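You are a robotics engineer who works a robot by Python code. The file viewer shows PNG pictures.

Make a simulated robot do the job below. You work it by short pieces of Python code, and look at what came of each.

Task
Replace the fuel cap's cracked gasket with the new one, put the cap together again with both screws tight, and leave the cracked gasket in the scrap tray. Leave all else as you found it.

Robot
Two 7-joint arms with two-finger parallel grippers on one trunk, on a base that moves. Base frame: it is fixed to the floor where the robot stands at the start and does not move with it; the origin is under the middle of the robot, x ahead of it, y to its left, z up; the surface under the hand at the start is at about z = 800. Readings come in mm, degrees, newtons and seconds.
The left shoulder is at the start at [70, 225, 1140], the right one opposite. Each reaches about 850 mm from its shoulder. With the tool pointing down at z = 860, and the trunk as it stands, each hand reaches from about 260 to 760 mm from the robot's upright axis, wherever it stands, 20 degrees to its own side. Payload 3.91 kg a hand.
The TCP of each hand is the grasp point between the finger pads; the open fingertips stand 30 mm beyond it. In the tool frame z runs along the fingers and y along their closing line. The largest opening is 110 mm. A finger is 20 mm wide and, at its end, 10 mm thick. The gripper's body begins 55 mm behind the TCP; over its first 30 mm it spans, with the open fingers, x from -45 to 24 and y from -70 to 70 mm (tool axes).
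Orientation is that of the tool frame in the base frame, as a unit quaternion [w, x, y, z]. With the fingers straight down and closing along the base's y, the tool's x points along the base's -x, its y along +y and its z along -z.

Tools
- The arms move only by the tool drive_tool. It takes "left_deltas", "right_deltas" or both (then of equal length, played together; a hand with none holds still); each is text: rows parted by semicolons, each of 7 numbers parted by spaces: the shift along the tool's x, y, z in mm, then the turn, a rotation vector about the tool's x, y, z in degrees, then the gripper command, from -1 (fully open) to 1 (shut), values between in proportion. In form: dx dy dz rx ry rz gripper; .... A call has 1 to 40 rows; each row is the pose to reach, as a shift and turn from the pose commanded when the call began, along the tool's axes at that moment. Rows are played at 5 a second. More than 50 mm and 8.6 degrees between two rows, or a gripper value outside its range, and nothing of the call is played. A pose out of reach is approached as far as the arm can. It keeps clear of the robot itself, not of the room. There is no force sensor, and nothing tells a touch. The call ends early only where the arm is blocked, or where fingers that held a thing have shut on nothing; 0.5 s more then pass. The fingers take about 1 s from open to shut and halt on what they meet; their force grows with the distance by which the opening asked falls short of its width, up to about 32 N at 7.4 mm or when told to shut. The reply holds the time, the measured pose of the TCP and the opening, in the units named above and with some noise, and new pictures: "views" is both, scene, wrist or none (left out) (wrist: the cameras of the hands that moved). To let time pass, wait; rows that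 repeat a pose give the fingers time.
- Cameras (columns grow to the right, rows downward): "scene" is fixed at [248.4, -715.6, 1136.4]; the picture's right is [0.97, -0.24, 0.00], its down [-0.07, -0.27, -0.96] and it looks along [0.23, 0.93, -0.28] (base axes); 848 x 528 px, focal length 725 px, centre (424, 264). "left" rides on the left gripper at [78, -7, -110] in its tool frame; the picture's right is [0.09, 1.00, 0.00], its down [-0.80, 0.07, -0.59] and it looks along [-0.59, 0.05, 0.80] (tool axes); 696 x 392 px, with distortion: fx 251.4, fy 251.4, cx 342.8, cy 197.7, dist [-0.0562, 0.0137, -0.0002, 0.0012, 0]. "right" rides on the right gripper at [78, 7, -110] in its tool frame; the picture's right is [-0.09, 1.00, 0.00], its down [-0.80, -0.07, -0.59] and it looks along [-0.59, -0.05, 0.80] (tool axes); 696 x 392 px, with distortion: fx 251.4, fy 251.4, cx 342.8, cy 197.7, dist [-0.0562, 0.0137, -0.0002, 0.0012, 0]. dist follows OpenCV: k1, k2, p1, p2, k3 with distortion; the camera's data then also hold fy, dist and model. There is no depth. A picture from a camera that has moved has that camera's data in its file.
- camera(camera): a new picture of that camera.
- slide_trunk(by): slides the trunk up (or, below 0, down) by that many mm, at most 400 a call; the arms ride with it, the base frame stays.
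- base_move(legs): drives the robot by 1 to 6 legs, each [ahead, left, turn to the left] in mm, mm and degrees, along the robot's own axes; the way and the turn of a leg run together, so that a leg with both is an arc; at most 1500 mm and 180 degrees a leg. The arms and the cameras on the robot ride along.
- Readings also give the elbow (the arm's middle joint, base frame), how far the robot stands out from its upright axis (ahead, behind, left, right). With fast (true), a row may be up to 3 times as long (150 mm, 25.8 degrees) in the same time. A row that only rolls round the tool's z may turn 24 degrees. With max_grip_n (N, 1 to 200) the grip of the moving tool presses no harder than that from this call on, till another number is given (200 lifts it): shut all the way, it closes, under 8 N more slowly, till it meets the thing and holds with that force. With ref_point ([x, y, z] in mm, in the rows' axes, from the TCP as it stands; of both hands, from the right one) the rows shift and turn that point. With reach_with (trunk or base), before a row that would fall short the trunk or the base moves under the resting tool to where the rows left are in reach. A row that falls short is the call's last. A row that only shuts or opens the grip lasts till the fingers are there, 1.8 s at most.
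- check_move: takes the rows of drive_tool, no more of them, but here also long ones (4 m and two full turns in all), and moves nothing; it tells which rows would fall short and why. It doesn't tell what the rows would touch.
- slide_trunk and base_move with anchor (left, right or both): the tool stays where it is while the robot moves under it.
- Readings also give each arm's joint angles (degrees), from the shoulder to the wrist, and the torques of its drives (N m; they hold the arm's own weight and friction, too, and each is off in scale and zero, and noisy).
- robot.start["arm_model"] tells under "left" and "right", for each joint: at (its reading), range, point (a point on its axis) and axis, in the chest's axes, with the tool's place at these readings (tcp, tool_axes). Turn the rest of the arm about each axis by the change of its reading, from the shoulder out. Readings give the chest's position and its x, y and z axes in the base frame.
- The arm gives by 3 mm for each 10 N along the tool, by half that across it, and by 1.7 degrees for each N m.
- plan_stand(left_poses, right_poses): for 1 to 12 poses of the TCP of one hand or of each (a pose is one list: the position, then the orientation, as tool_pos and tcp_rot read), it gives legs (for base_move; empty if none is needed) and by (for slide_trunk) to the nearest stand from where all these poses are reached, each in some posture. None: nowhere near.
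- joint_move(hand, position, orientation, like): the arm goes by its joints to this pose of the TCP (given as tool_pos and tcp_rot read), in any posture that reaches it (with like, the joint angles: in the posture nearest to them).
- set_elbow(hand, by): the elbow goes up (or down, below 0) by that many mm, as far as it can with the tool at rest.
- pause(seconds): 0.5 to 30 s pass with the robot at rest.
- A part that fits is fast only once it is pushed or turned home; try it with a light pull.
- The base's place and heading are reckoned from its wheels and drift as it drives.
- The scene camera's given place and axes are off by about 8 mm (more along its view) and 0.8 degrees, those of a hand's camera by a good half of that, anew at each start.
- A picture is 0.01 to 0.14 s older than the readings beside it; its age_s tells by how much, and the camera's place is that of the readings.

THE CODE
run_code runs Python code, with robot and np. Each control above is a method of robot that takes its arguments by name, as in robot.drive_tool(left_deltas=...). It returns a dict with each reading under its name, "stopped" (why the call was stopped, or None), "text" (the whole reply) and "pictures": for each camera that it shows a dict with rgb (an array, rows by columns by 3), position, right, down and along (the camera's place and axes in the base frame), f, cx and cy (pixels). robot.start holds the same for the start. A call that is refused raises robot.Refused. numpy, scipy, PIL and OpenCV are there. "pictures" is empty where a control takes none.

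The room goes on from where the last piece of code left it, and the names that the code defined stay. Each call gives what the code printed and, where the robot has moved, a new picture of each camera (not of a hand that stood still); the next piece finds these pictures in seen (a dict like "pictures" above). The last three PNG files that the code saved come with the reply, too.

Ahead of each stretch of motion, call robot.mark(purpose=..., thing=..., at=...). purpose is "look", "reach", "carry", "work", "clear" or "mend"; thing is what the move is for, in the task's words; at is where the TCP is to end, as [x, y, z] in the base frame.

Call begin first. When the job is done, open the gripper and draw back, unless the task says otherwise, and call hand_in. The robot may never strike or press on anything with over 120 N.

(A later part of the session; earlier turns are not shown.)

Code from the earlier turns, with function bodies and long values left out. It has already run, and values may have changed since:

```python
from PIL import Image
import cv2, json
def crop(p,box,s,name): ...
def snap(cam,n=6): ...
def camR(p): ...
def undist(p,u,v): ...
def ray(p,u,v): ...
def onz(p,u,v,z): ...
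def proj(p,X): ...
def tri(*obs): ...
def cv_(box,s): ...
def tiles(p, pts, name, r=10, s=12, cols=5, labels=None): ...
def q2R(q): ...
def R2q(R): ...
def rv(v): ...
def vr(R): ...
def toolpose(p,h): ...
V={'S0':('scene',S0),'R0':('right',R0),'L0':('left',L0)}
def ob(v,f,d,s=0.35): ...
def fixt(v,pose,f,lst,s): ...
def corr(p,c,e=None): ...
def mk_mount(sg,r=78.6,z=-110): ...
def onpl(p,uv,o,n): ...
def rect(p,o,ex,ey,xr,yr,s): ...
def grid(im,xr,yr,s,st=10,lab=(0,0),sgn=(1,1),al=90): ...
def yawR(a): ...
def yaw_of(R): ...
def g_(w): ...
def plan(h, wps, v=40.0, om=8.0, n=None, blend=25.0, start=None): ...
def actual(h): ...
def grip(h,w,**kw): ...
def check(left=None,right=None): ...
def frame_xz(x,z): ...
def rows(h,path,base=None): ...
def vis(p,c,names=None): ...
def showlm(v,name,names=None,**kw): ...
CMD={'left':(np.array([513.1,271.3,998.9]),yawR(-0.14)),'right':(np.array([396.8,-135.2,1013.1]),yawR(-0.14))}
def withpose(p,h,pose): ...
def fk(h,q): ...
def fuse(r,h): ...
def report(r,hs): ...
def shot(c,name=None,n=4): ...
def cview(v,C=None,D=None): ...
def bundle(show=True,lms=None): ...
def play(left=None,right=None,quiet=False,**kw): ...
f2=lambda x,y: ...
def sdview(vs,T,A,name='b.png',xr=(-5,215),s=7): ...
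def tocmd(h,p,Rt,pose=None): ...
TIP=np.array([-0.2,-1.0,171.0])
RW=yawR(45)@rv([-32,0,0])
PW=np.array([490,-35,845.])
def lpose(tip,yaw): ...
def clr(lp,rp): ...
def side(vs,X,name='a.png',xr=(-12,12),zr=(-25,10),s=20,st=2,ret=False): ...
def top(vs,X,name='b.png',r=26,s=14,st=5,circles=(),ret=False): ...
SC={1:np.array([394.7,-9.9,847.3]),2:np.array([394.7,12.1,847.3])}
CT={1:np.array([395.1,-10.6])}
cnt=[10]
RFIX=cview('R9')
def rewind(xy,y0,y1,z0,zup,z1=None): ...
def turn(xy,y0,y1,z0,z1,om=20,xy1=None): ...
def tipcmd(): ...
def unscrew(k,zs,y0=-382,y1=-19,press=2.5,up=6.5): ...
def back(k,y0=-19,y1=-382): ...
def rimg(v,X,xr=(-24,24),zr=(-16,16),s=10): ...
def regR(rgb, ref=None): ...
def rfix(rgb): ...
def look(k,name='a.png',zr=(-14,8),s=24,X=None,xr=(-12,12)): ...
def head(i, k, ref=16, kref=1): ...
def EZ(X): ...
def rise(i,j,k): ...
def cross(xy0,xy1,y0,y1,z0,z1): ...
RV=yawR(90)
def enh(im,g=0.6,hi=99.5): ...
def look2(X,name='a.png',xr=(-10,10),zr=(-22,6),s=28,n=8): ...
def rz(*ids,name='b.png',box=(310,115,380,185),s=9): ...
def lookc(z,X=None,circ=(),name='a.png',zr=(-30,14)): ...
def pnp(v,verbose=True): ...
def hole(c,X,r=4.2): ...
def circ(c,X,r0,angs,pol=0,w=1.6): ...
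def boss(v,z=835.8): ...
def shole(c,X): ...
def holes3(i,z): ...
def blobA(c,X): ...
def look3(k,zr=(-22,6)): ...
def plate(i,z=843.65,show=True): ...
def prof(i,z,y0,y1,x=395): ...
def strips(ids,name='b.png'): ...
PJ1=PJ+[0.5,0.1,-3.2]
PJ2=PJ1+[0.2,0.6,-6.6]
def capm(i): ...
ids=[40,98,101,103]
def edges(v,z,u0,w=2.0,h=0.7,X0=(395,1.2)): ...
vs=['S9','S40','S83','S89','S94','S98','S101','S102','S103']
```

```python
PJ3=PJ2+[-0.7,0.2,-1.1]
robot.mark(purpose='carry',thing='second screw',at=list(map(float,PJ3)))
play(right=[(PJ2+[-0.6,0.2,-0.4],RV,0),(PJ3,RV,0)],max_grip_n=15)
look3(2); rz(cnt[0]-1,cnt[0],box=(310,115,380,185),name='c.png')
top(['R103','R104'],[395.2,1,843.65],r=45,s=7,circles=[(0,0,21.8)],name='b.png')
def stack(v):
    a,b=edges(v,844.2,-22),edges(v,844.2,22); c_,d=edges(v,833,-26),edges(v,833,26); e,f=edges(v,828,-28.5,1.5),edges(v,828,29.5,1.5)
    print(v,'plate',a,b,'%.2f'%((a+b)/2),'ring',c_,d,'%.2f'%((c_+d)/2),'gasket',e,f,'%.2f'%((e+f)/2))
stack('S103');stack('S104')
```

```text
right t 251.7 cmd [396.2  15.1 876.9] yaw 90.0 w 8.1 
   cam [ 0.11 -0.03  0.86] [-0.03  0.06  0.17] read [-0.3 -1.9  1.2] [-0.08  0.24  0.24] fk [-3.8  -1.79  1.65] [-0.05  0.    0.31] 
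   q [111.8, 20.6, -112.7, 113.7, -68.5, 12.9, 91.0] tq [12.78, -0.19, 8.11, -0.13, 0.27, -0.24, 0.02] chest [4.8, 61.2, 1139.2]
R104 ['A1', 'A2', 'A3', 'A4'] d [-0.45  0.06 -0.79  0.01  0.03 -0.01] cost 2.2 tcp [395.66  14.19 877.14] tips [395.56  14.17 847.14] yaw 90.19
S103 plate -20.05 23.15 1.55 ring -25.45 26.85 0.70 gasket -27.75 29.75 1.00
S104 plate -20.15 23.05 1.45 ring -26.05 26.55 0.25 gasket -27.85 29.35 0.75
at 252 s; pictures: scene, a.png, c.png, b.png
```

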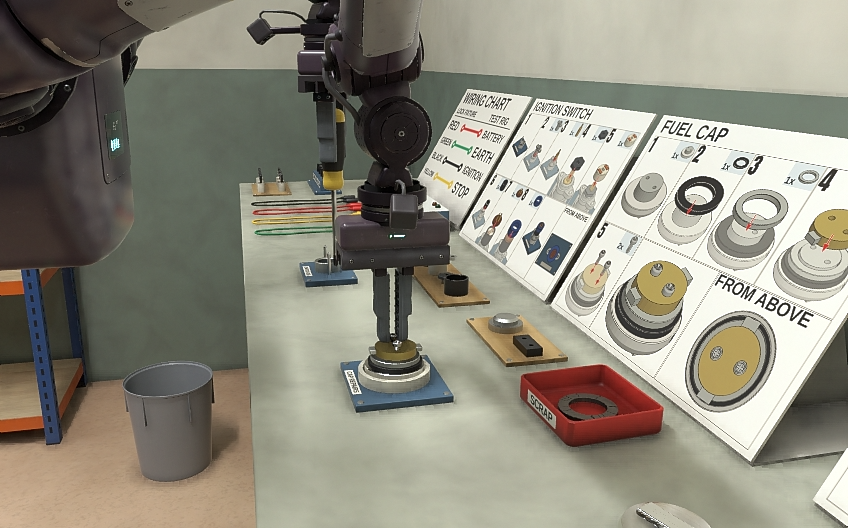

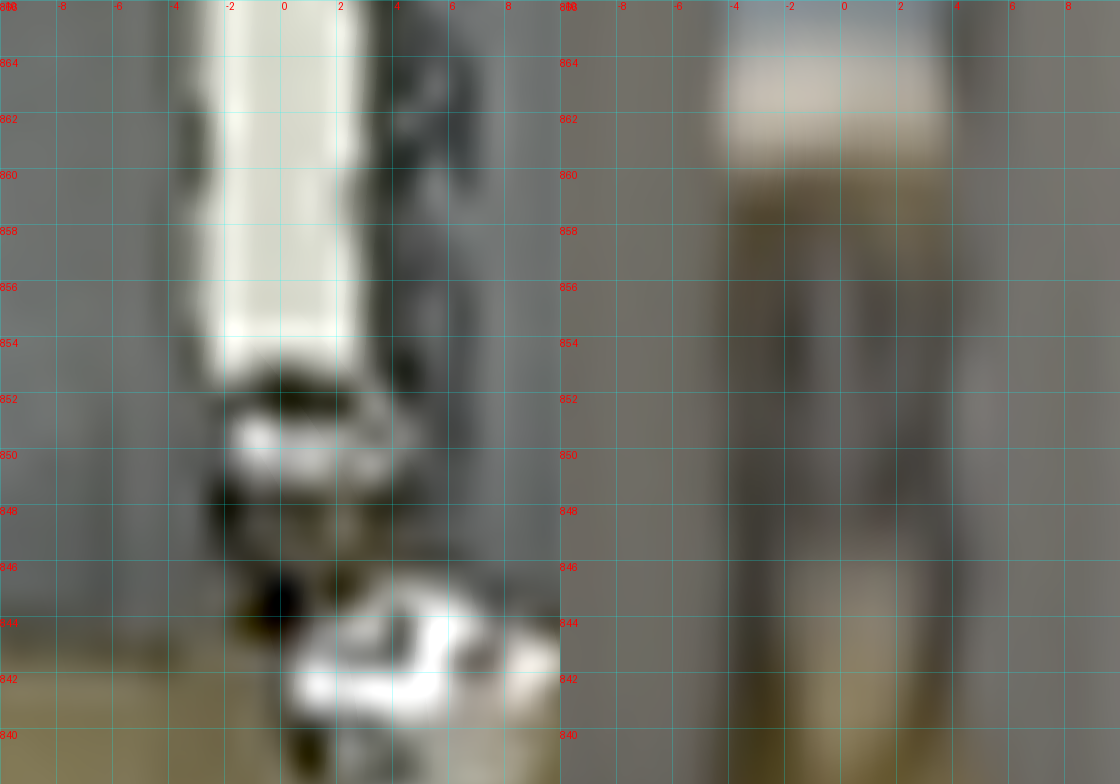

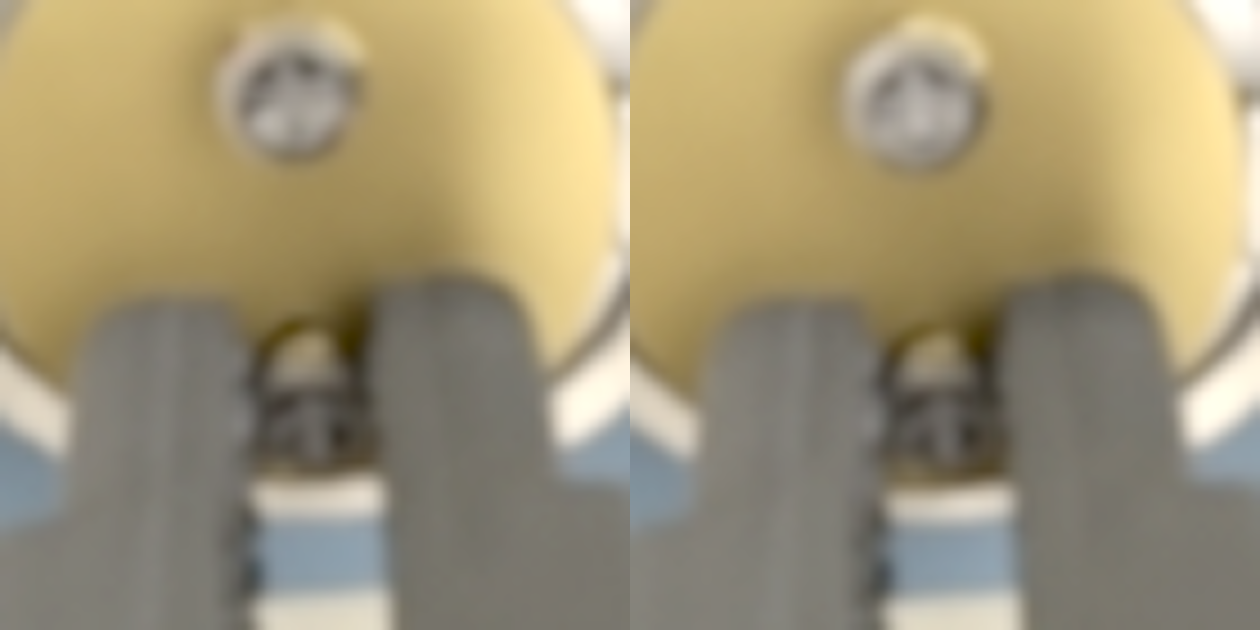

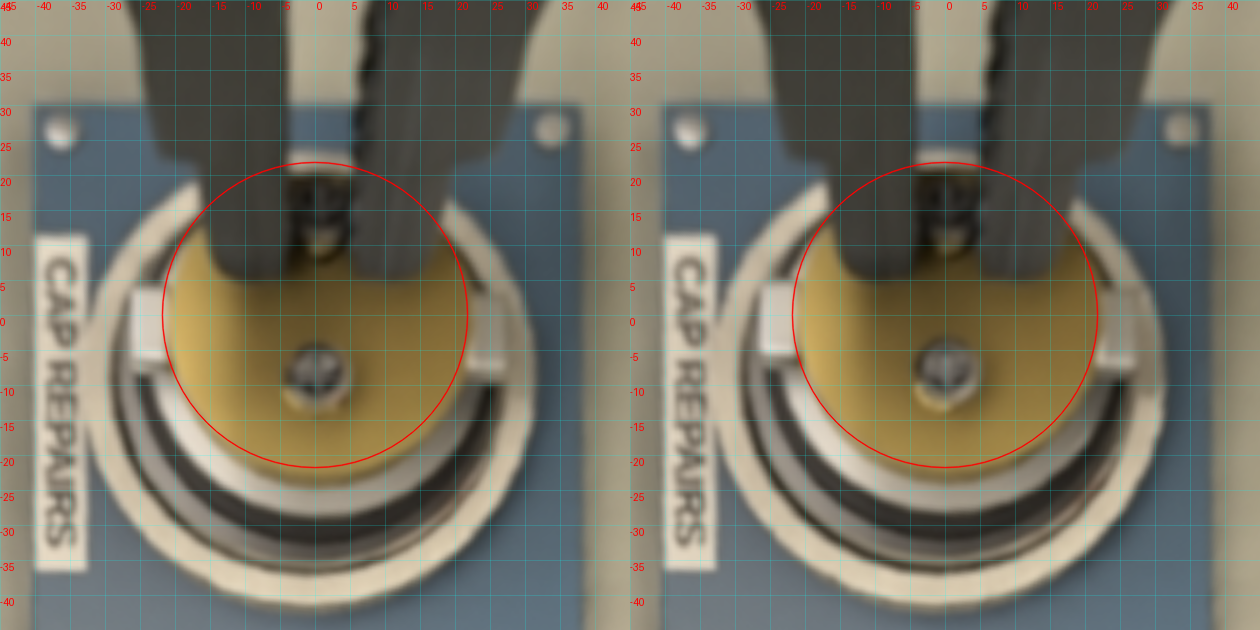

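```python
robot.mark(purpose='clear',thing='second screw',at=list(map(float,PW)))
play(right=[(PJ3,RV,20)]+[(PJ3+[0,0,d],RV,24) for d in (4,14)],max_grip_n=15)
look3(2); i=cnt[0]; rz(40,i,box=(305,105,385,185),name='c.png',s=8)
top(['R40','R%d'%i],[395.2,1,851.2],r=32,s=10,circles=[(0,11,4.35),(0,-11,4.35)],name='b.png')
stack('S%d'%i)
Image.fromarray(np.hstack([cv2.resize(V['S%d'%j][1]['rgb'][325:392,355:435],None,fx=8,fy=8,interpolation=cv2.INTER_CUBIC) for j in (40,i)])).save('a.png')
```

```text
right t 253.1 cmd [396.2  15.1 890.9] yaw 90.0 w 24.2 
   cam [-0.16 -0.2   0.25] [-0.22 -0.38  0.17] read [ 0.6 -0.4  0.1] [-0.16 -0.32  0.24] fk [-3.37 -0.99  2.31] [-0.28 -0.56  0.24] 
   q [113.3, 20.8, -111.3, 114.2, -69.9, 14.2, 91.5] tq [12.4, -0.63, 7.64, -0.44, 0.05, 0.1, -0.04] chest [4.7, 61.3, 1139.3]
R105 ['A3'] d [-0.42  0.45 -0.06  0.01  0.01 -0.  ] cost 0.3 tcp [396.    15.26 891.02] tips [396.18  15.16 861.02] yaw 90.21
S105 plate -20.45 22.85 1.20 ring -25.85 26.35 0.25 gasket -28.15 29.35 0.60
at 253 s; pictures: scene, right, c.png, b.png, a.png
```

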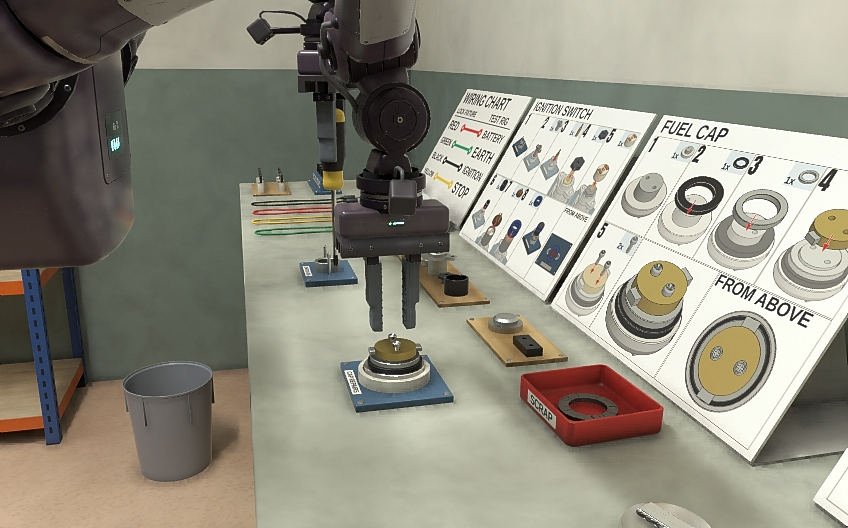

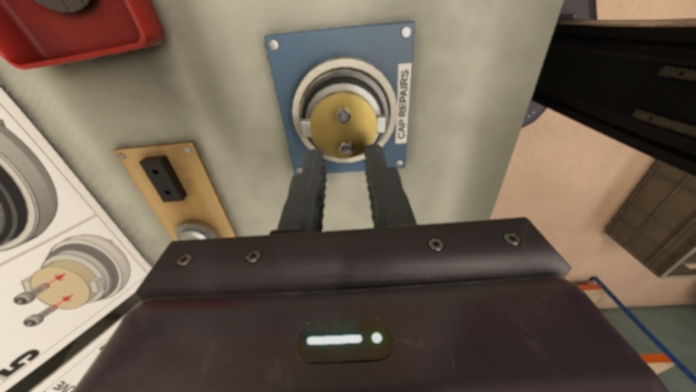

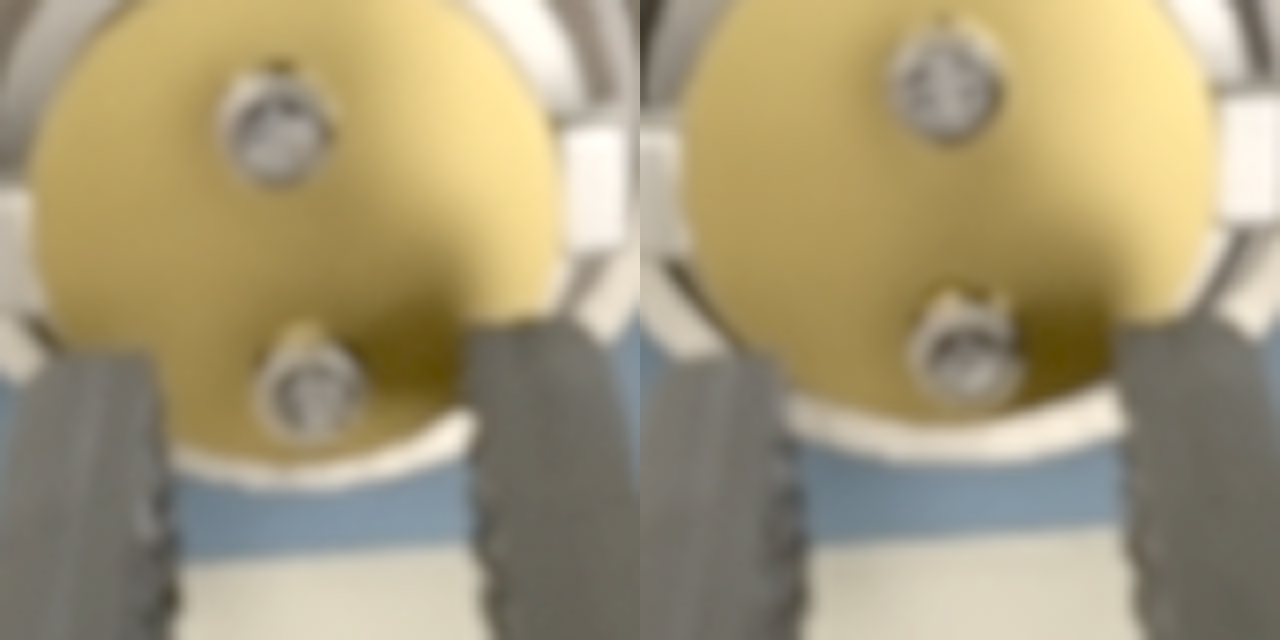

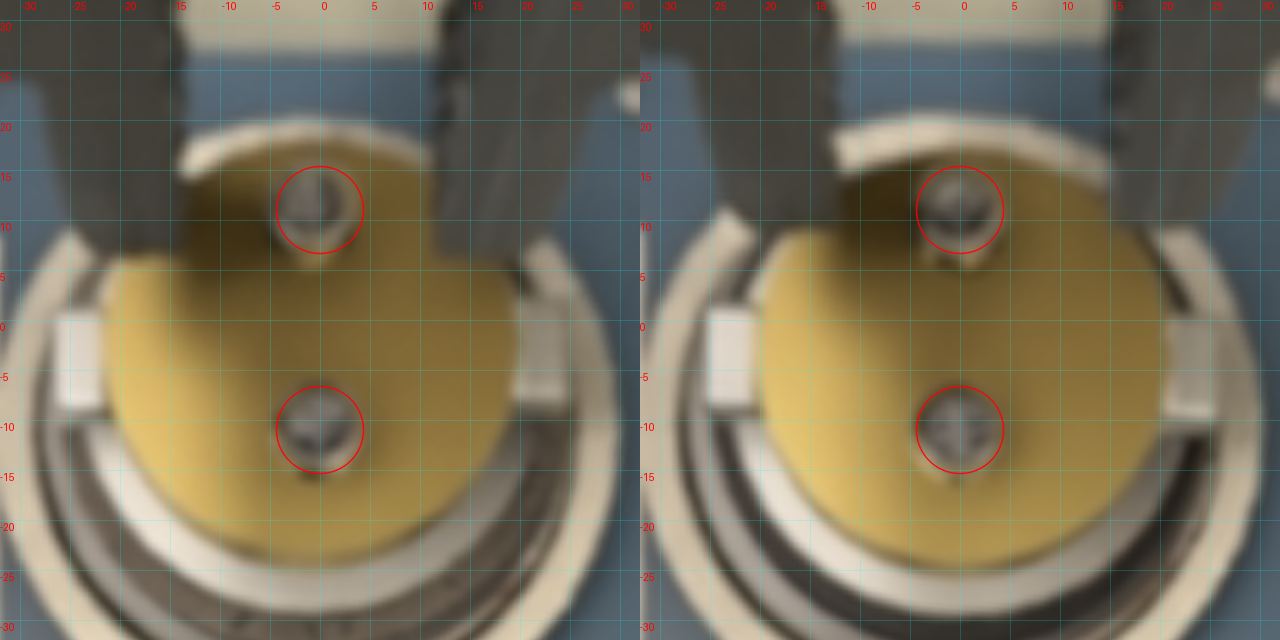

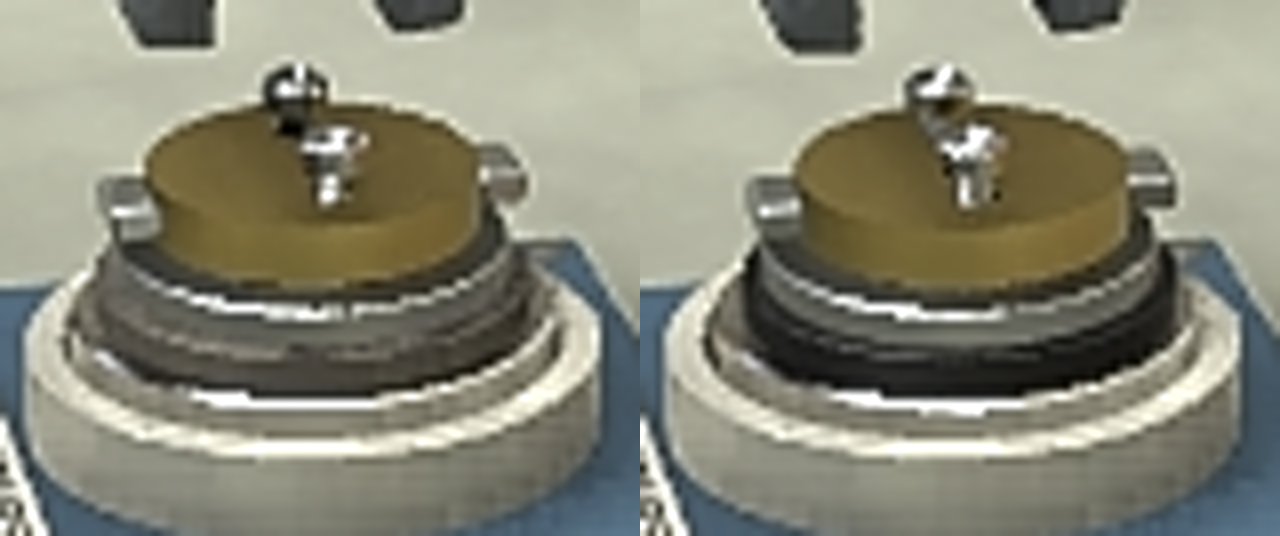

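```python
pr=plan('right',[([465,-20,897],yawR(60)@rv([-20,0,0]),24),(PW,RW,24)],v=26,om=7)
A1=CT[1]+[0.7,0.2]
pl=plan('left',[lpose([*(A1+[-3,25]),872],-20),lpose([*A1,864],-19),lpose([*A1,855],-19)],v=30,blend=15)
pl=[(*CMD['left'],0)]*3+pl
print(len(pr),len(pl))
N=max(len(pr),len(pl))
print(check(left=pl+[pl[-1]]*(N-len(pl)),right=pr+[pr[-1]]*(N-len(pr))))
for k in range(N): print(np.round(pl[min(k,len(pl)-1)][0]),np.round(pr[min(k,len(pr)-1)][0]))
```

```text
10 14
every row is in reach
{'stopped': None, 'text': 'every row is in reach', 'every row is in reach': '', 'pictures': {}}
[ 365.  226. 1041.] [400.  13. 891.]
[ 365.  226. 1041.] [412.   7. 892.]
[ 365.  226. 1041.] [424.   1. 893.]
[ 366.  218. 1041.] [437.  -5. 894.]
[ 370.  194. 1041.] [449. -12. 896.]
[ 373.  168. 1042.] [461. -18. 894.]
[ 377.  142. 1042.] [471. -24. 884.]
[ 380.  116. 1042.] [479. -29. 867.]
[ 383.   90. 1042.] [487. -33. 850.]
[ 387.   65. 1043.] [490. -35. 845.]
[ 390.   39. 1043.] [490. -35. 845.]
[ 394.   13. 1042.] [490. -35. 845.]
[ 396.   -8. 1034.] [490. -35. 845.]
[ 396.   -9. 1026.] [490. -35. 845.]
at 253 s; pictures: scene
```

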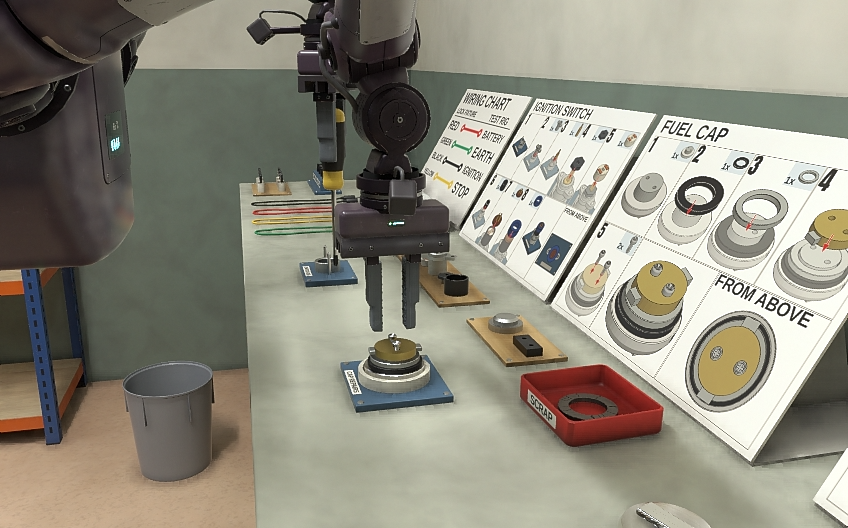

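```python
robot.mark(purpose='carry',thing='screwdriver to the first screw',at=list(map(float,pl[-1][0])))
play(left=pl[:1]+pl,right=pr)
look(1); i=cnt[0]; print(i,regR(V['R%d'%i][1]['rgb']),head(i,1),head(i,2), head(31,1),head(31,2))
Image.fromarray(np.hstack([cv2.resize(V['R%d'%j][1]['rgb'][0:170,300:470],None,fx=4,fy=4,interpolation=cv2.INTER_CUBIC) for j in (31,i)])).save('b.png')
```

```text
left t 257.3 cmd [ 396.44   -9.19 1026.  ] yaw -19.0 w 29.0 
   cam [-3.46  1.61 -0.47] [ 0.19  0.01 -0.25] read [-2.24  1.29 -0.3 ] [ 0.13  0.09 -0.34] fk [-7.46  1.75  1.97] [ 0.21 -0.14 -0.24] 
   q [135.1, 0.8, -108.4, 97.9, -65.6, 42.1, 169.8] tq [11.05, 5.88, 5.19, -4.33, -0.33, 0.0, 0.15] chest [4.2, 60.9, 1139.9]
right t 257.3 cmd [490. -35. 845.] yaw 45.0 w 24.2 
   cam [-0.84 -1.75  1.04] [ 0.02 -0.09  0.15] read [-1.1 -0.5  1.4] [ 0.11 -0.17  0.07] fk [-5.46 -0.31  3.34] [ 0.07 -0.29  0.14] 
   q [99.0, 27.4, -116.0, 78.8, -65.1, 43.5, 98.7] tq [15.95, -1.61, 8.1, 0.21, 0.27, 0.56, -0.04] chest [4.2, 60.9, 1139.9]
106 (array([-1.19,  1.37], dtype=float32), 0.8954743601179508) (np.float64(-0.1), np.float64(3.4), 0.8) (np.float64(-0.4), np.float64(3.6), 0.64) (np.float64(0.2), np.float64(3.2), 0.69) (np.float64(0.0), np.float64(3.5), 0.66)
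at 257 s; pictures: scene, right, left, a.png, b.png
```

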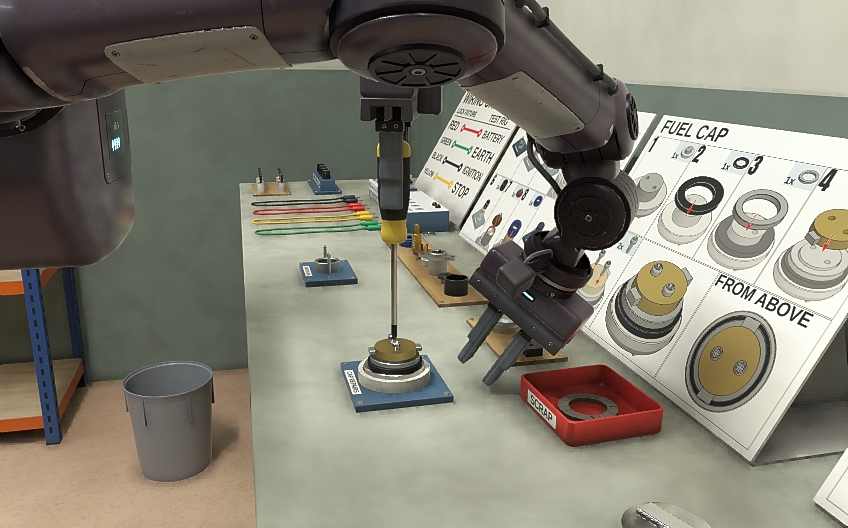

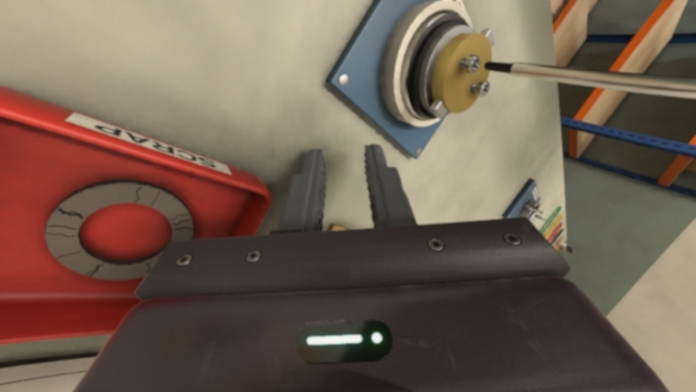

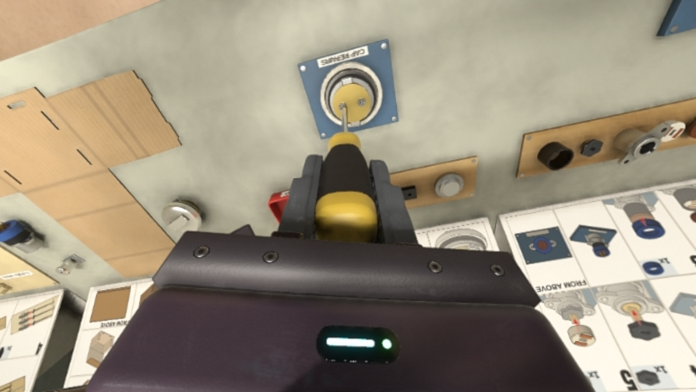

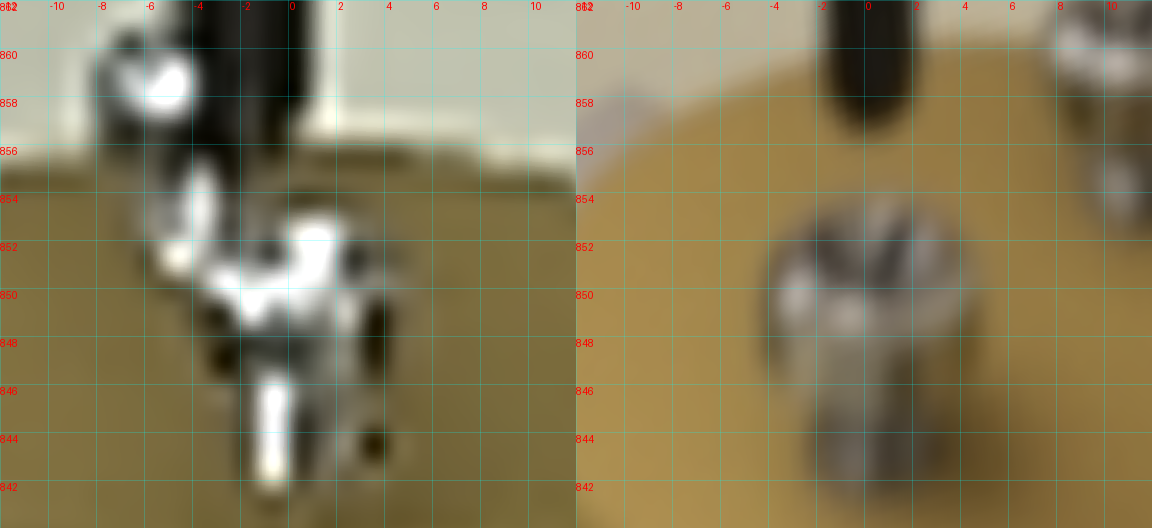

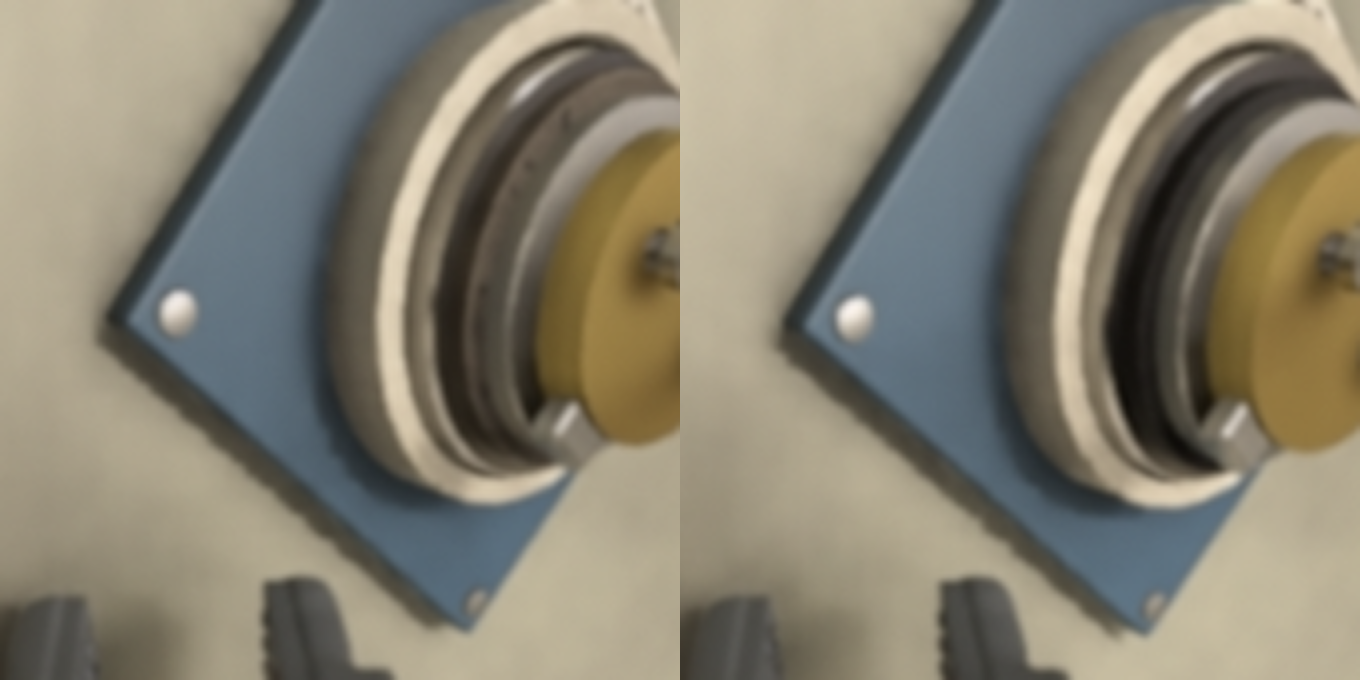

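```python
def evec(c,X):
    e=np.cross(np.array(X)-c['position'],[0,0,1]); return (e/np.linalg.norm(e))[:2]
E=lambda k: np.array([evec(cview('S106'),SC[k]),evec(RFIX,SC[k])])
print(E(1))
def shaft(i,k,z=(864,872)):
    out=[]
    for c in (cview('S%d'%i),rfix(V['R%d'%i][1]['rgb'])):
        X=np.array([*SC[k][:2],0]); e=np.r_[evec(c,X),0]
        im=rect(c,X,e,[0,0,1],(-7,7),z,10).astype(float).mean(0)
        out.append(im)
    return out
print(np.linalg.solve(E(1),[0.3+1.5,0.3-0.2]))
for j in list(range(11,32))+[106]:
    ps=V['S%d'%j][1].get('poses')
    if ps: 
        t,R=ps['left']; print(j,t+R@TIP,round(yaw_of(R),1))
look(1,zr=(-30,8),s=18)
```

```text
[[ 0.98 -0.21]
 [ 0.82  0.57]]
[ 1.44 -1.91]
11 [393.24 -10.01 844.37] 0.3
12 [393.19  -9.93 844.38] 0.3
13 [394.37 -11.74 844.94] 39.9
14 [393.81  -9.74 845.82] -89.8
15 [392.71 -10.44 851.42] -20.2
16 [394.9  -10.45 852.26] -22.0
17 [393.83  -9.21 853.25] -19.1
18 [392.94 -10.23 852.24] -21.9
19 [395.5   -9.35 853.5 ] -19.2
20 [396.9  -11.18 855.15] -19.1
21 [394.61 -10.34 855.81] -19.2
22 [394.52  -9.84 853.58] -21.7
23 [395.87 -10.32 854.68] -18.8
24 [394.17  13.59 852.39] -2.8
25 [395.86  12.54 851.88] -15.9
26 [395.42  12.17 852.43] -16.0
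27 [393.67  12.43 852.01] -15.9
28 [393.48  12.16 855.41] -16.1
29 [395.4   11.79 855.17] -15.9
30 [394.03  11.59 854.48] 162.3
31 [395.96  10.24 855.83] -15.9
106 [393.3   -8.26 854.61] -19.3
at 257 s; pictures: a.png
```

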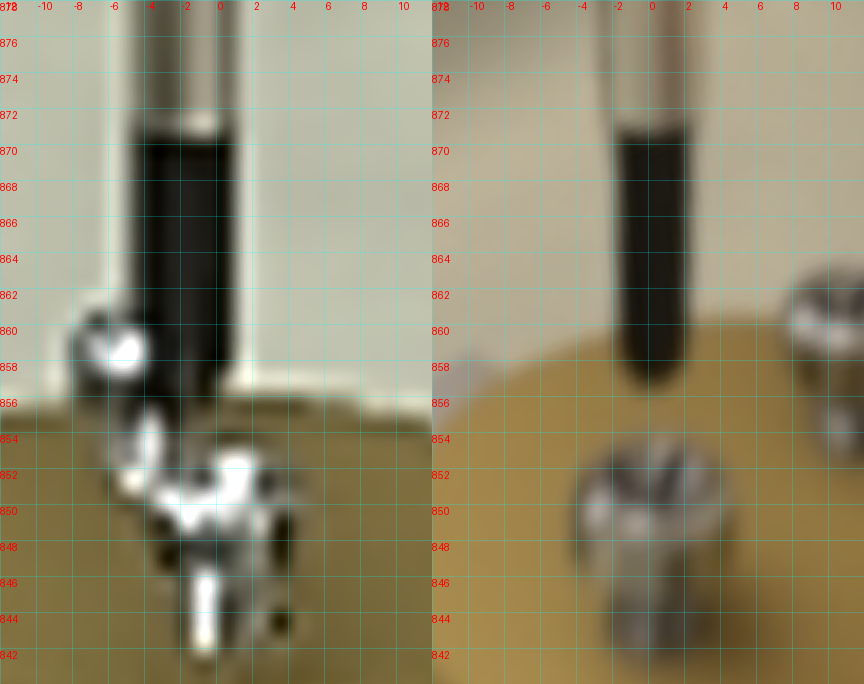

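```python
A1b=A1+[0.7,-1.0]
robot.mark(purpose='reach',thing='first screw with the screwdriver',at=list(map(float,lpose([*A1b,846],-19)[0])))
play(left=[lpose([*A1b,853.5],-19),lpose([*A1b,851.3],-19)])
look(1,zr=(-24,8),s=20)
```

```text
left t 258.0 cmd [ 397.14  -10.19 1022.3 ] yaw -19.0 w 29.0 
   cam [-2.62  1.68  0.94] [ 0.27  0.05 -0.15] read [-1.24  2.79  1.  ] [ 0.24  0.08 -0.34] fk [-6.07  1.7   2.33] [ 0.24 -0.2  -0.27] 
   q [134.7, 0.5, -108.7, 97.6, -65.4, 41.7, 169.7] tq [10.75, 6.69, 5.67, -3.64, -0.28, -0.13, 0.19] chest [4.4, 60.7, 1139.9]
at 258 s; pictures: scene, left, a.png
```

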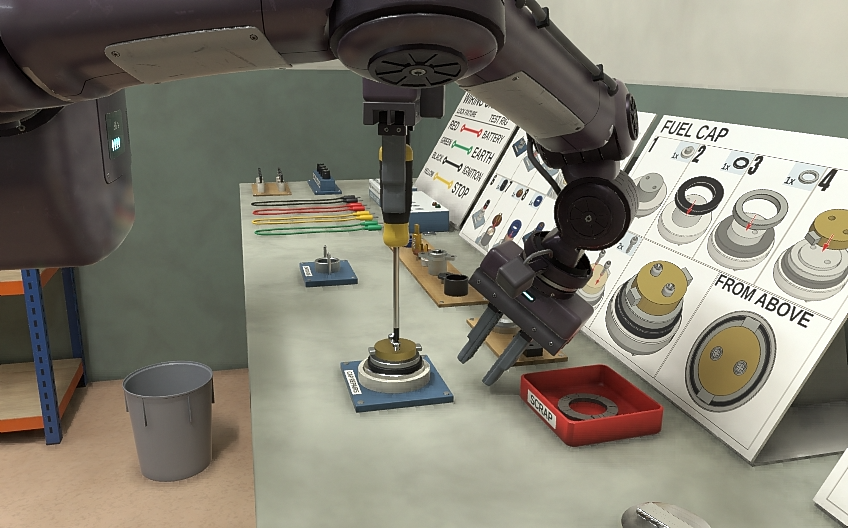

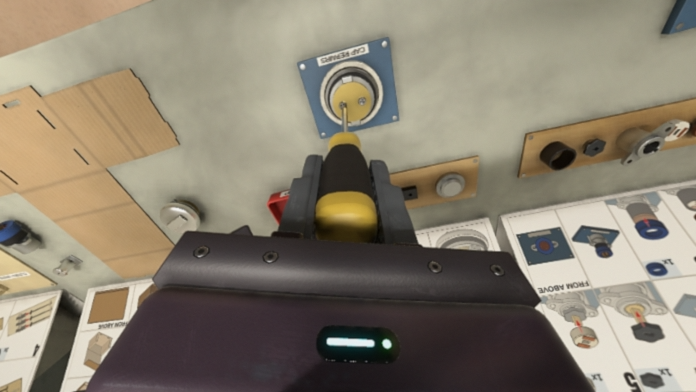

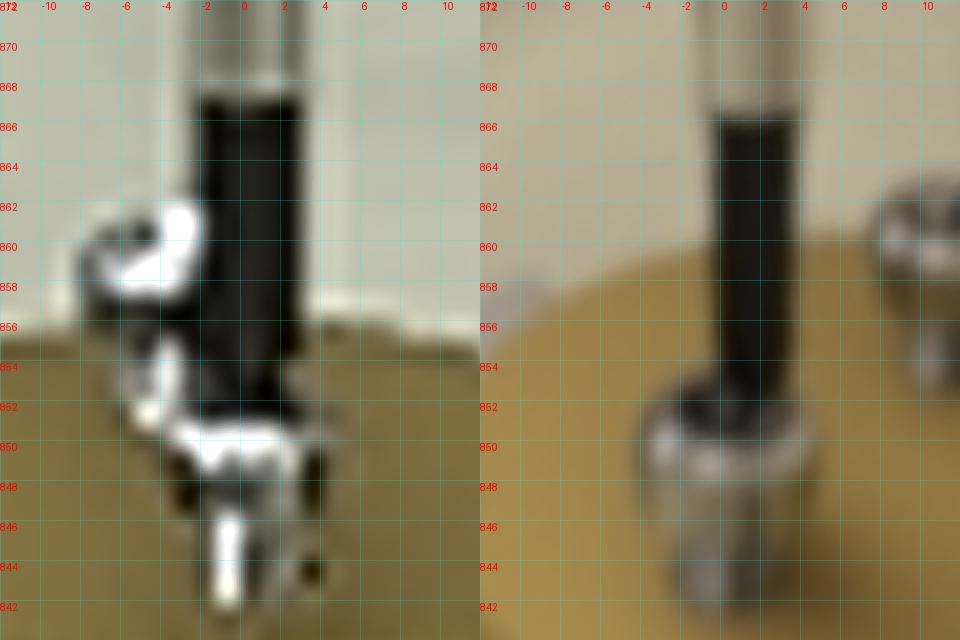

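```python
A1c=A1b+[-0.5,-1.2]
robot.mark(purpose='work',thing='first screw',at=list(map(float,lpose([*A1c,846.2],-100)[0])))
p=[lpose([*A1c,z],-19) for z in (850.5,848.5,846.8)]+turn(A1c,-19,-109,846.8,846.0)
play(left=p)
look(1,zr=(-24,8),s=20); i=cnt[0]; print(i,head(i,1),head(i,2))
```

```text
left t 260.4 cmd [ 397.51  -12.54 1017.  ] yaw -109.0 w 29.0 
   cam [-1.78  1.03  3.05] [0.1  0.25 0.4 ] read [-1.71  1.34  3.  ] [-0.04  0.25  0.36] fk [-6.41  1.54  5.  ] [ 0.11 -0.02  0.27] 
   q [146.0, -3.6, -120.8, 100.5, -43.7, 48.9, 90.7] tq [8.67, 6.48, 2.47, -3.44, -0.23, -0.65, 0.13] chest [3.2, 60.5, 1140.1]
109 (np.float64(0.3), np.float64(3.2), 0.63) (np.float64(-0.3), np.float64(3.5), 0.5)
at 260 s; pictures: scene, left, a.png
```

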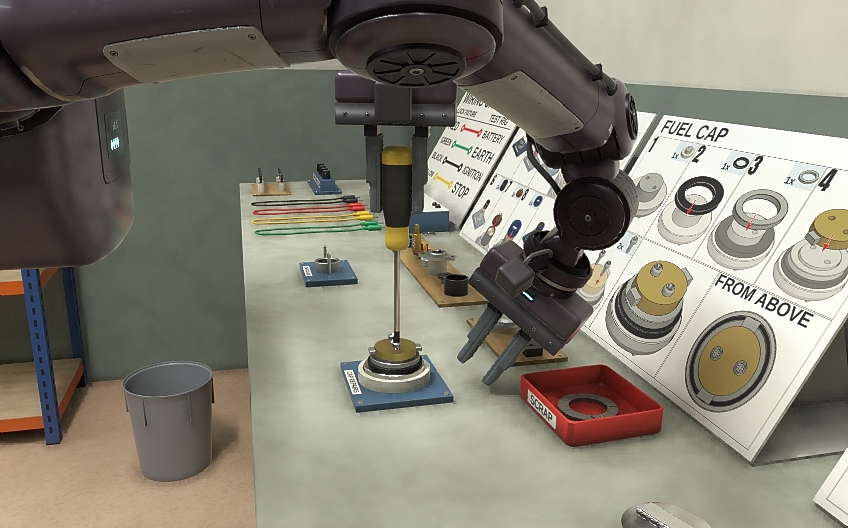

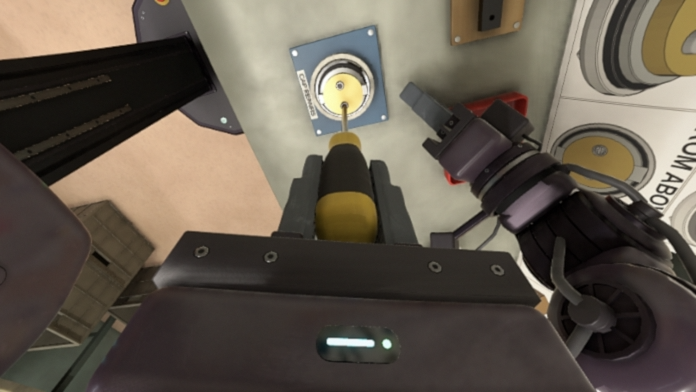

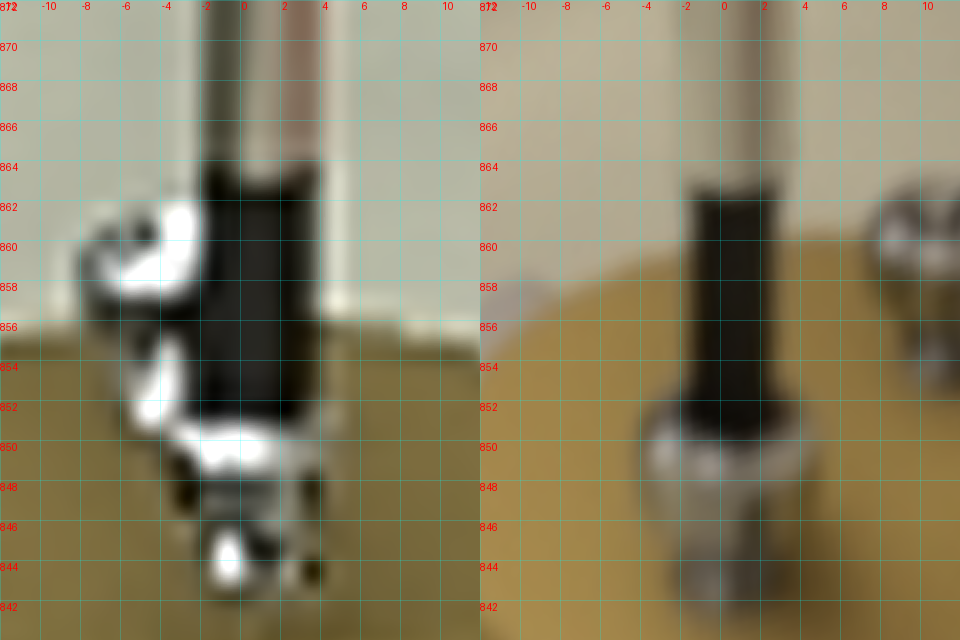

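```python
B1=CT[1]+[0.2,-0.2]
p=turn(A1c,-109,-382,846.0,845.4,xy1=B1)+[lpose([*B1,z],-382) for z in (849.5,854)]
robot.mark(purpose='work',thing='first screw',at=list(map(float,p[-1][0])))
play(left=p)
look(1,zr=(-24,8),s=20); i=cnt[0]; print(i,head(i,1),head(i,2),rise(i,106,1))
```

```text
left t 264.4 cmd [ 395.99   -9.6  1025.  ] yaw -22.0 w 29.0 
   cam [-2.23  2.72  0.1 ] [-0.    0.    0.01] read [-0.69  0.9   1.2 ] [-0.11  0.02 -0.01] fk [-5.38  2.08  4.06] [-0.06 -0.31  0.03] 
   q [157.7, -8.8, -132.2, 103.7, -18.3, 53.1, -169.2] tq [9.49, 9.2, 1.73, -5.28, -0.36, -0.14, 0.22] chest [4.6, 60.4, 1141.8]
110 (np.float64(0.3), np.float64(2.7), 0.94) (np.float64(-0.9), np.float64(-1.7), 0.49) [ 0.4  -0.6   0.79]
at 264 s; pictures: scene, left, a.png
```

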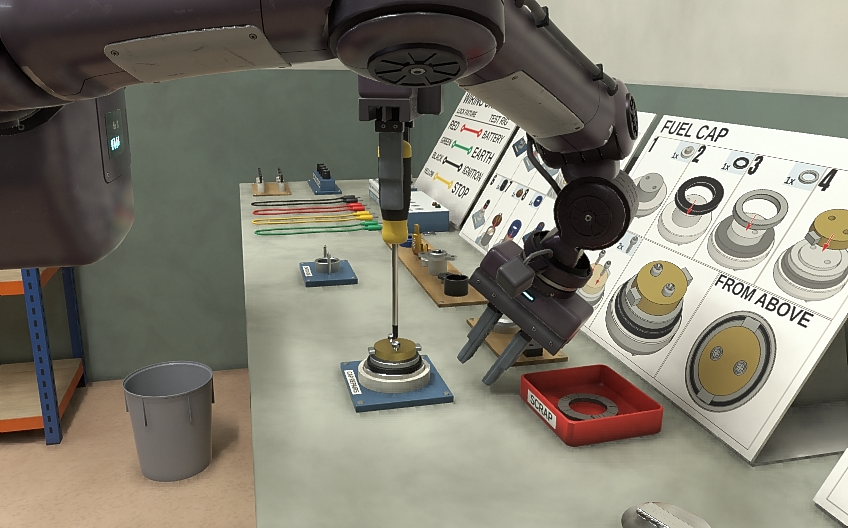

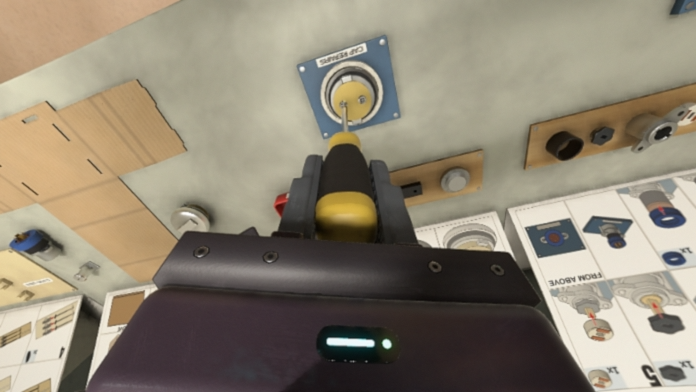

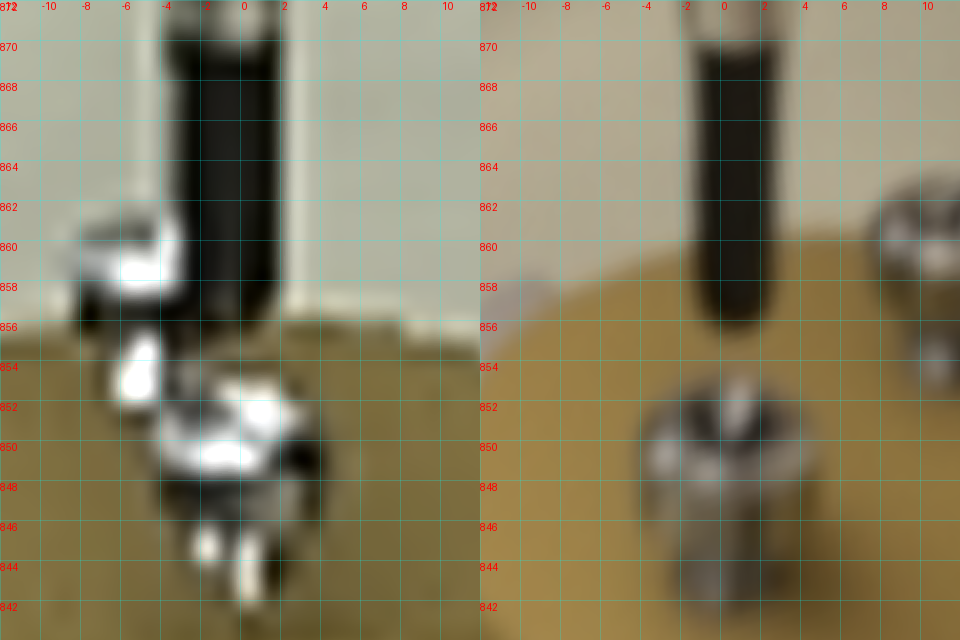

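```python
print([ (j,head(j,1)[1]) for j in (9,15,16,17,18,19,20,21,22,23)])
def bitxy(i,k,z0):
    # lateral place of the black bit in both pictures
    u=[]
    for c in (cview('S%d'%i),rfix(V['R%d'%i][1]['rgb'])):
        X=np.array([*SC[k][:2],0]); e=np.r_[evec(c,X),0]
        im=rect(c,X,e,[0,0,1],(-7,7),z0,10).astype(float).mean(0).sum(1)
        lo=np.percentile(im,10); hi=np.percentile(im,70); w=np.clip((hi-im)/(hi-lo)*2-.7,0,1); g=np.arange(len(im))/10-7+.05
        u.append((g*w).sum()/w.sum())
    return np.array(u)
A1=np.array([396.0,-11.0])
p=turn(B1,-382,-19,854,852,om=22,xy1=A1)
robot.mark(purpose='work',thing='first screw',at=list(map(float,p[-1][0])))
play(left=p)
look(1,zr=(-24,8),s=20); i=cnt[0]; u=bitxy(i,1,(863,866)); print(i,head(i,1),u,np.linalg.solve(E(1),np.array([0,.3])-u))
```

```text
[(9, np.float64(-0.5)), (15, np.float64(-0.1)), (16, np.float64(0.0)), (17, np.float64(0.7)), (18, np.float64(0.7)), (19, np.float64(1.6)), (20, np.float64(2.2)), (21, np.float64(3.3)), (22, np.float64(3.2)), (23, np.float64(3.1))]
left t 268.7 cmd [ 396.14   -9.99 1023.  ] yaw -19.0 w 29.0 
   cam [0.03 2.16 1.2 ] [ 0.1  -0.17  0.22] read [0.26 0.99 1.1 ] [ 0.08 -0.25  0.11] fk [-4.45  0.72  4.09] [-0.04 -0.4   0.1 ] 
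   q [128.6, 1.7, -102.4, 95.9, -74.4, 36.8, 166.4] tq [11.28, 5.53, 6.16, -3.27, -0.34, 0.05, 0.14] chest [5.0, 60.6, 1141.4]
111 (np.float64(0.3), np.float64(2.6), 0.88) [0.9  1.36] [-1.01 -0.4 ]
at 269 s; pictures: scene, left, a.png
```

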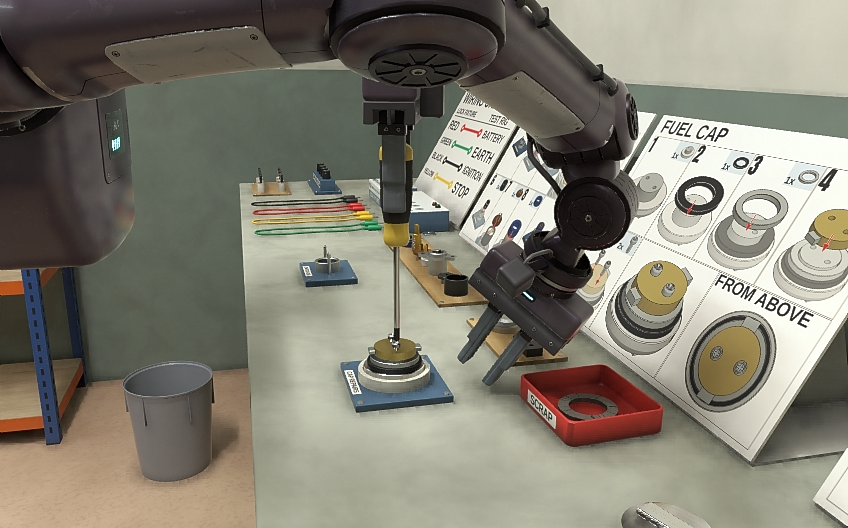

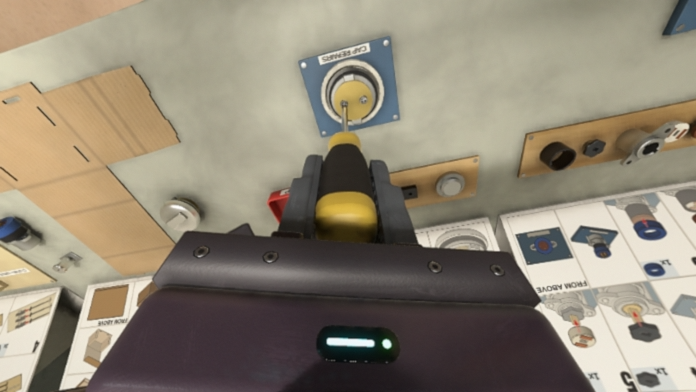

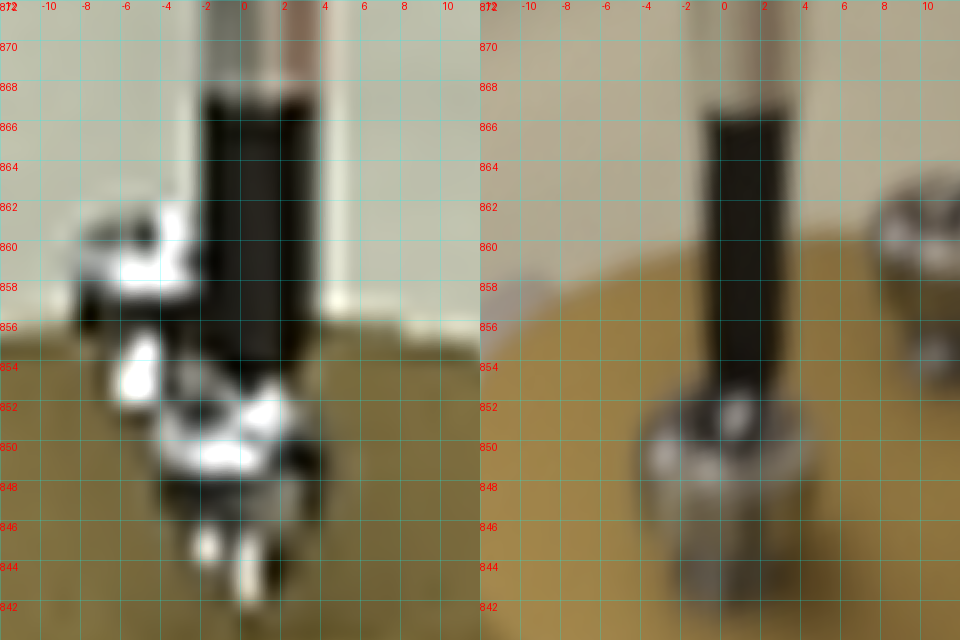

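```python
def screw(A,B,zs,y0=-19,y1=-382,press=2.2,up=6.5,An=None,lift=True):
    z=tipcmd()[2]; a0=tipcmd()[:2]; sink=0.8*(y0-y1)/360
    p=[lpose([*A,z+(zs-press-z)*f],y0) for f in (.25,.65,1)]
    p+=turn(A,y0,y1,zs-press,zs-press-sink,xy1=B)
    if lift: p+=[lpose([*B,zs-sink+d],y1) for d in (up*.3,up)]
    if An is not None: p+=turn(B,y1,y0,zs-sink+up,zs-sink+4.8,om=22,xy1=An)
    return p
def after(k,tgt=(0,.3)):
    look(k,zr=(-24,8),s=20); i=cnt[0]; z=tipcmd()[2]; u=bitxy(i,k,(max(z+9,862.5) if k==1 else z+8,z+14)); h=head(i,k)
    d=np.linalg.solve(E(k),np.array(tgt)-u); print(i,'head',h,'bit',u,'corr',d); return d
A1=A1+[-0.7,-0.3]; B1=np.array([395.8,-10.9])
p=screw(A1,B1,847.2,An=A1)
robot.mark(purpose='work',thing='first screw',at=list(map(float,p[-1][0])))
print(len(p))
n1=3+20+2
play(left=p[:n1]); play(left=p[n1:])
d=after(1)
```

```text
44
left t 274.0 cmd [ 395.99   -9.9  1023.89] yaw -22.0 w 29.0 
   cam [-0.55  2.4  -0.2 ] [ 0.11  0.2  -0.1 ] read [-1.09  0.1   1.81] [ 0.13  0.09 -0.15] fk [-4.69  2.03  4.26] [ 0.13 -0.16 -0.11] 
   q [156.8, -8.6, -131.5, 103.2, -20.2, 53.2, -170.4] tq [9.55, 8.25, 1.75, -5.59, -0.4, 0.04, 0.21] chest [4.5, 60.7, 1141.6]
left t 278.3 cmd [ 395.44  -10.29 1022.19] yaw -19.0 w 29.0 
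   cam [ 0.61  0.05 -0.02] [ 0.31  0.02 -0.24] read [ 0.96 -0.71  0.11] [ 0.24  0.08 -0.23] fk [-3.88  0.26  3.97] [ 0.19 -0.23 -0.28] 
   q [130.2, 1.1, -104.2, 96.1, -72.1, 38.3, 166.9] tq [11.13, 5.26, 5.66, -3.73, -0.26, -0.04, 0.15] chest [5.1, 60.6, 1141.6]
112 head (np.float64(0.1), np.float64(1.8), 0.83) bit [-0.13  0.32] corr [ 0.1  -0.17]
at 278 s; pictures: scene, a.png
```

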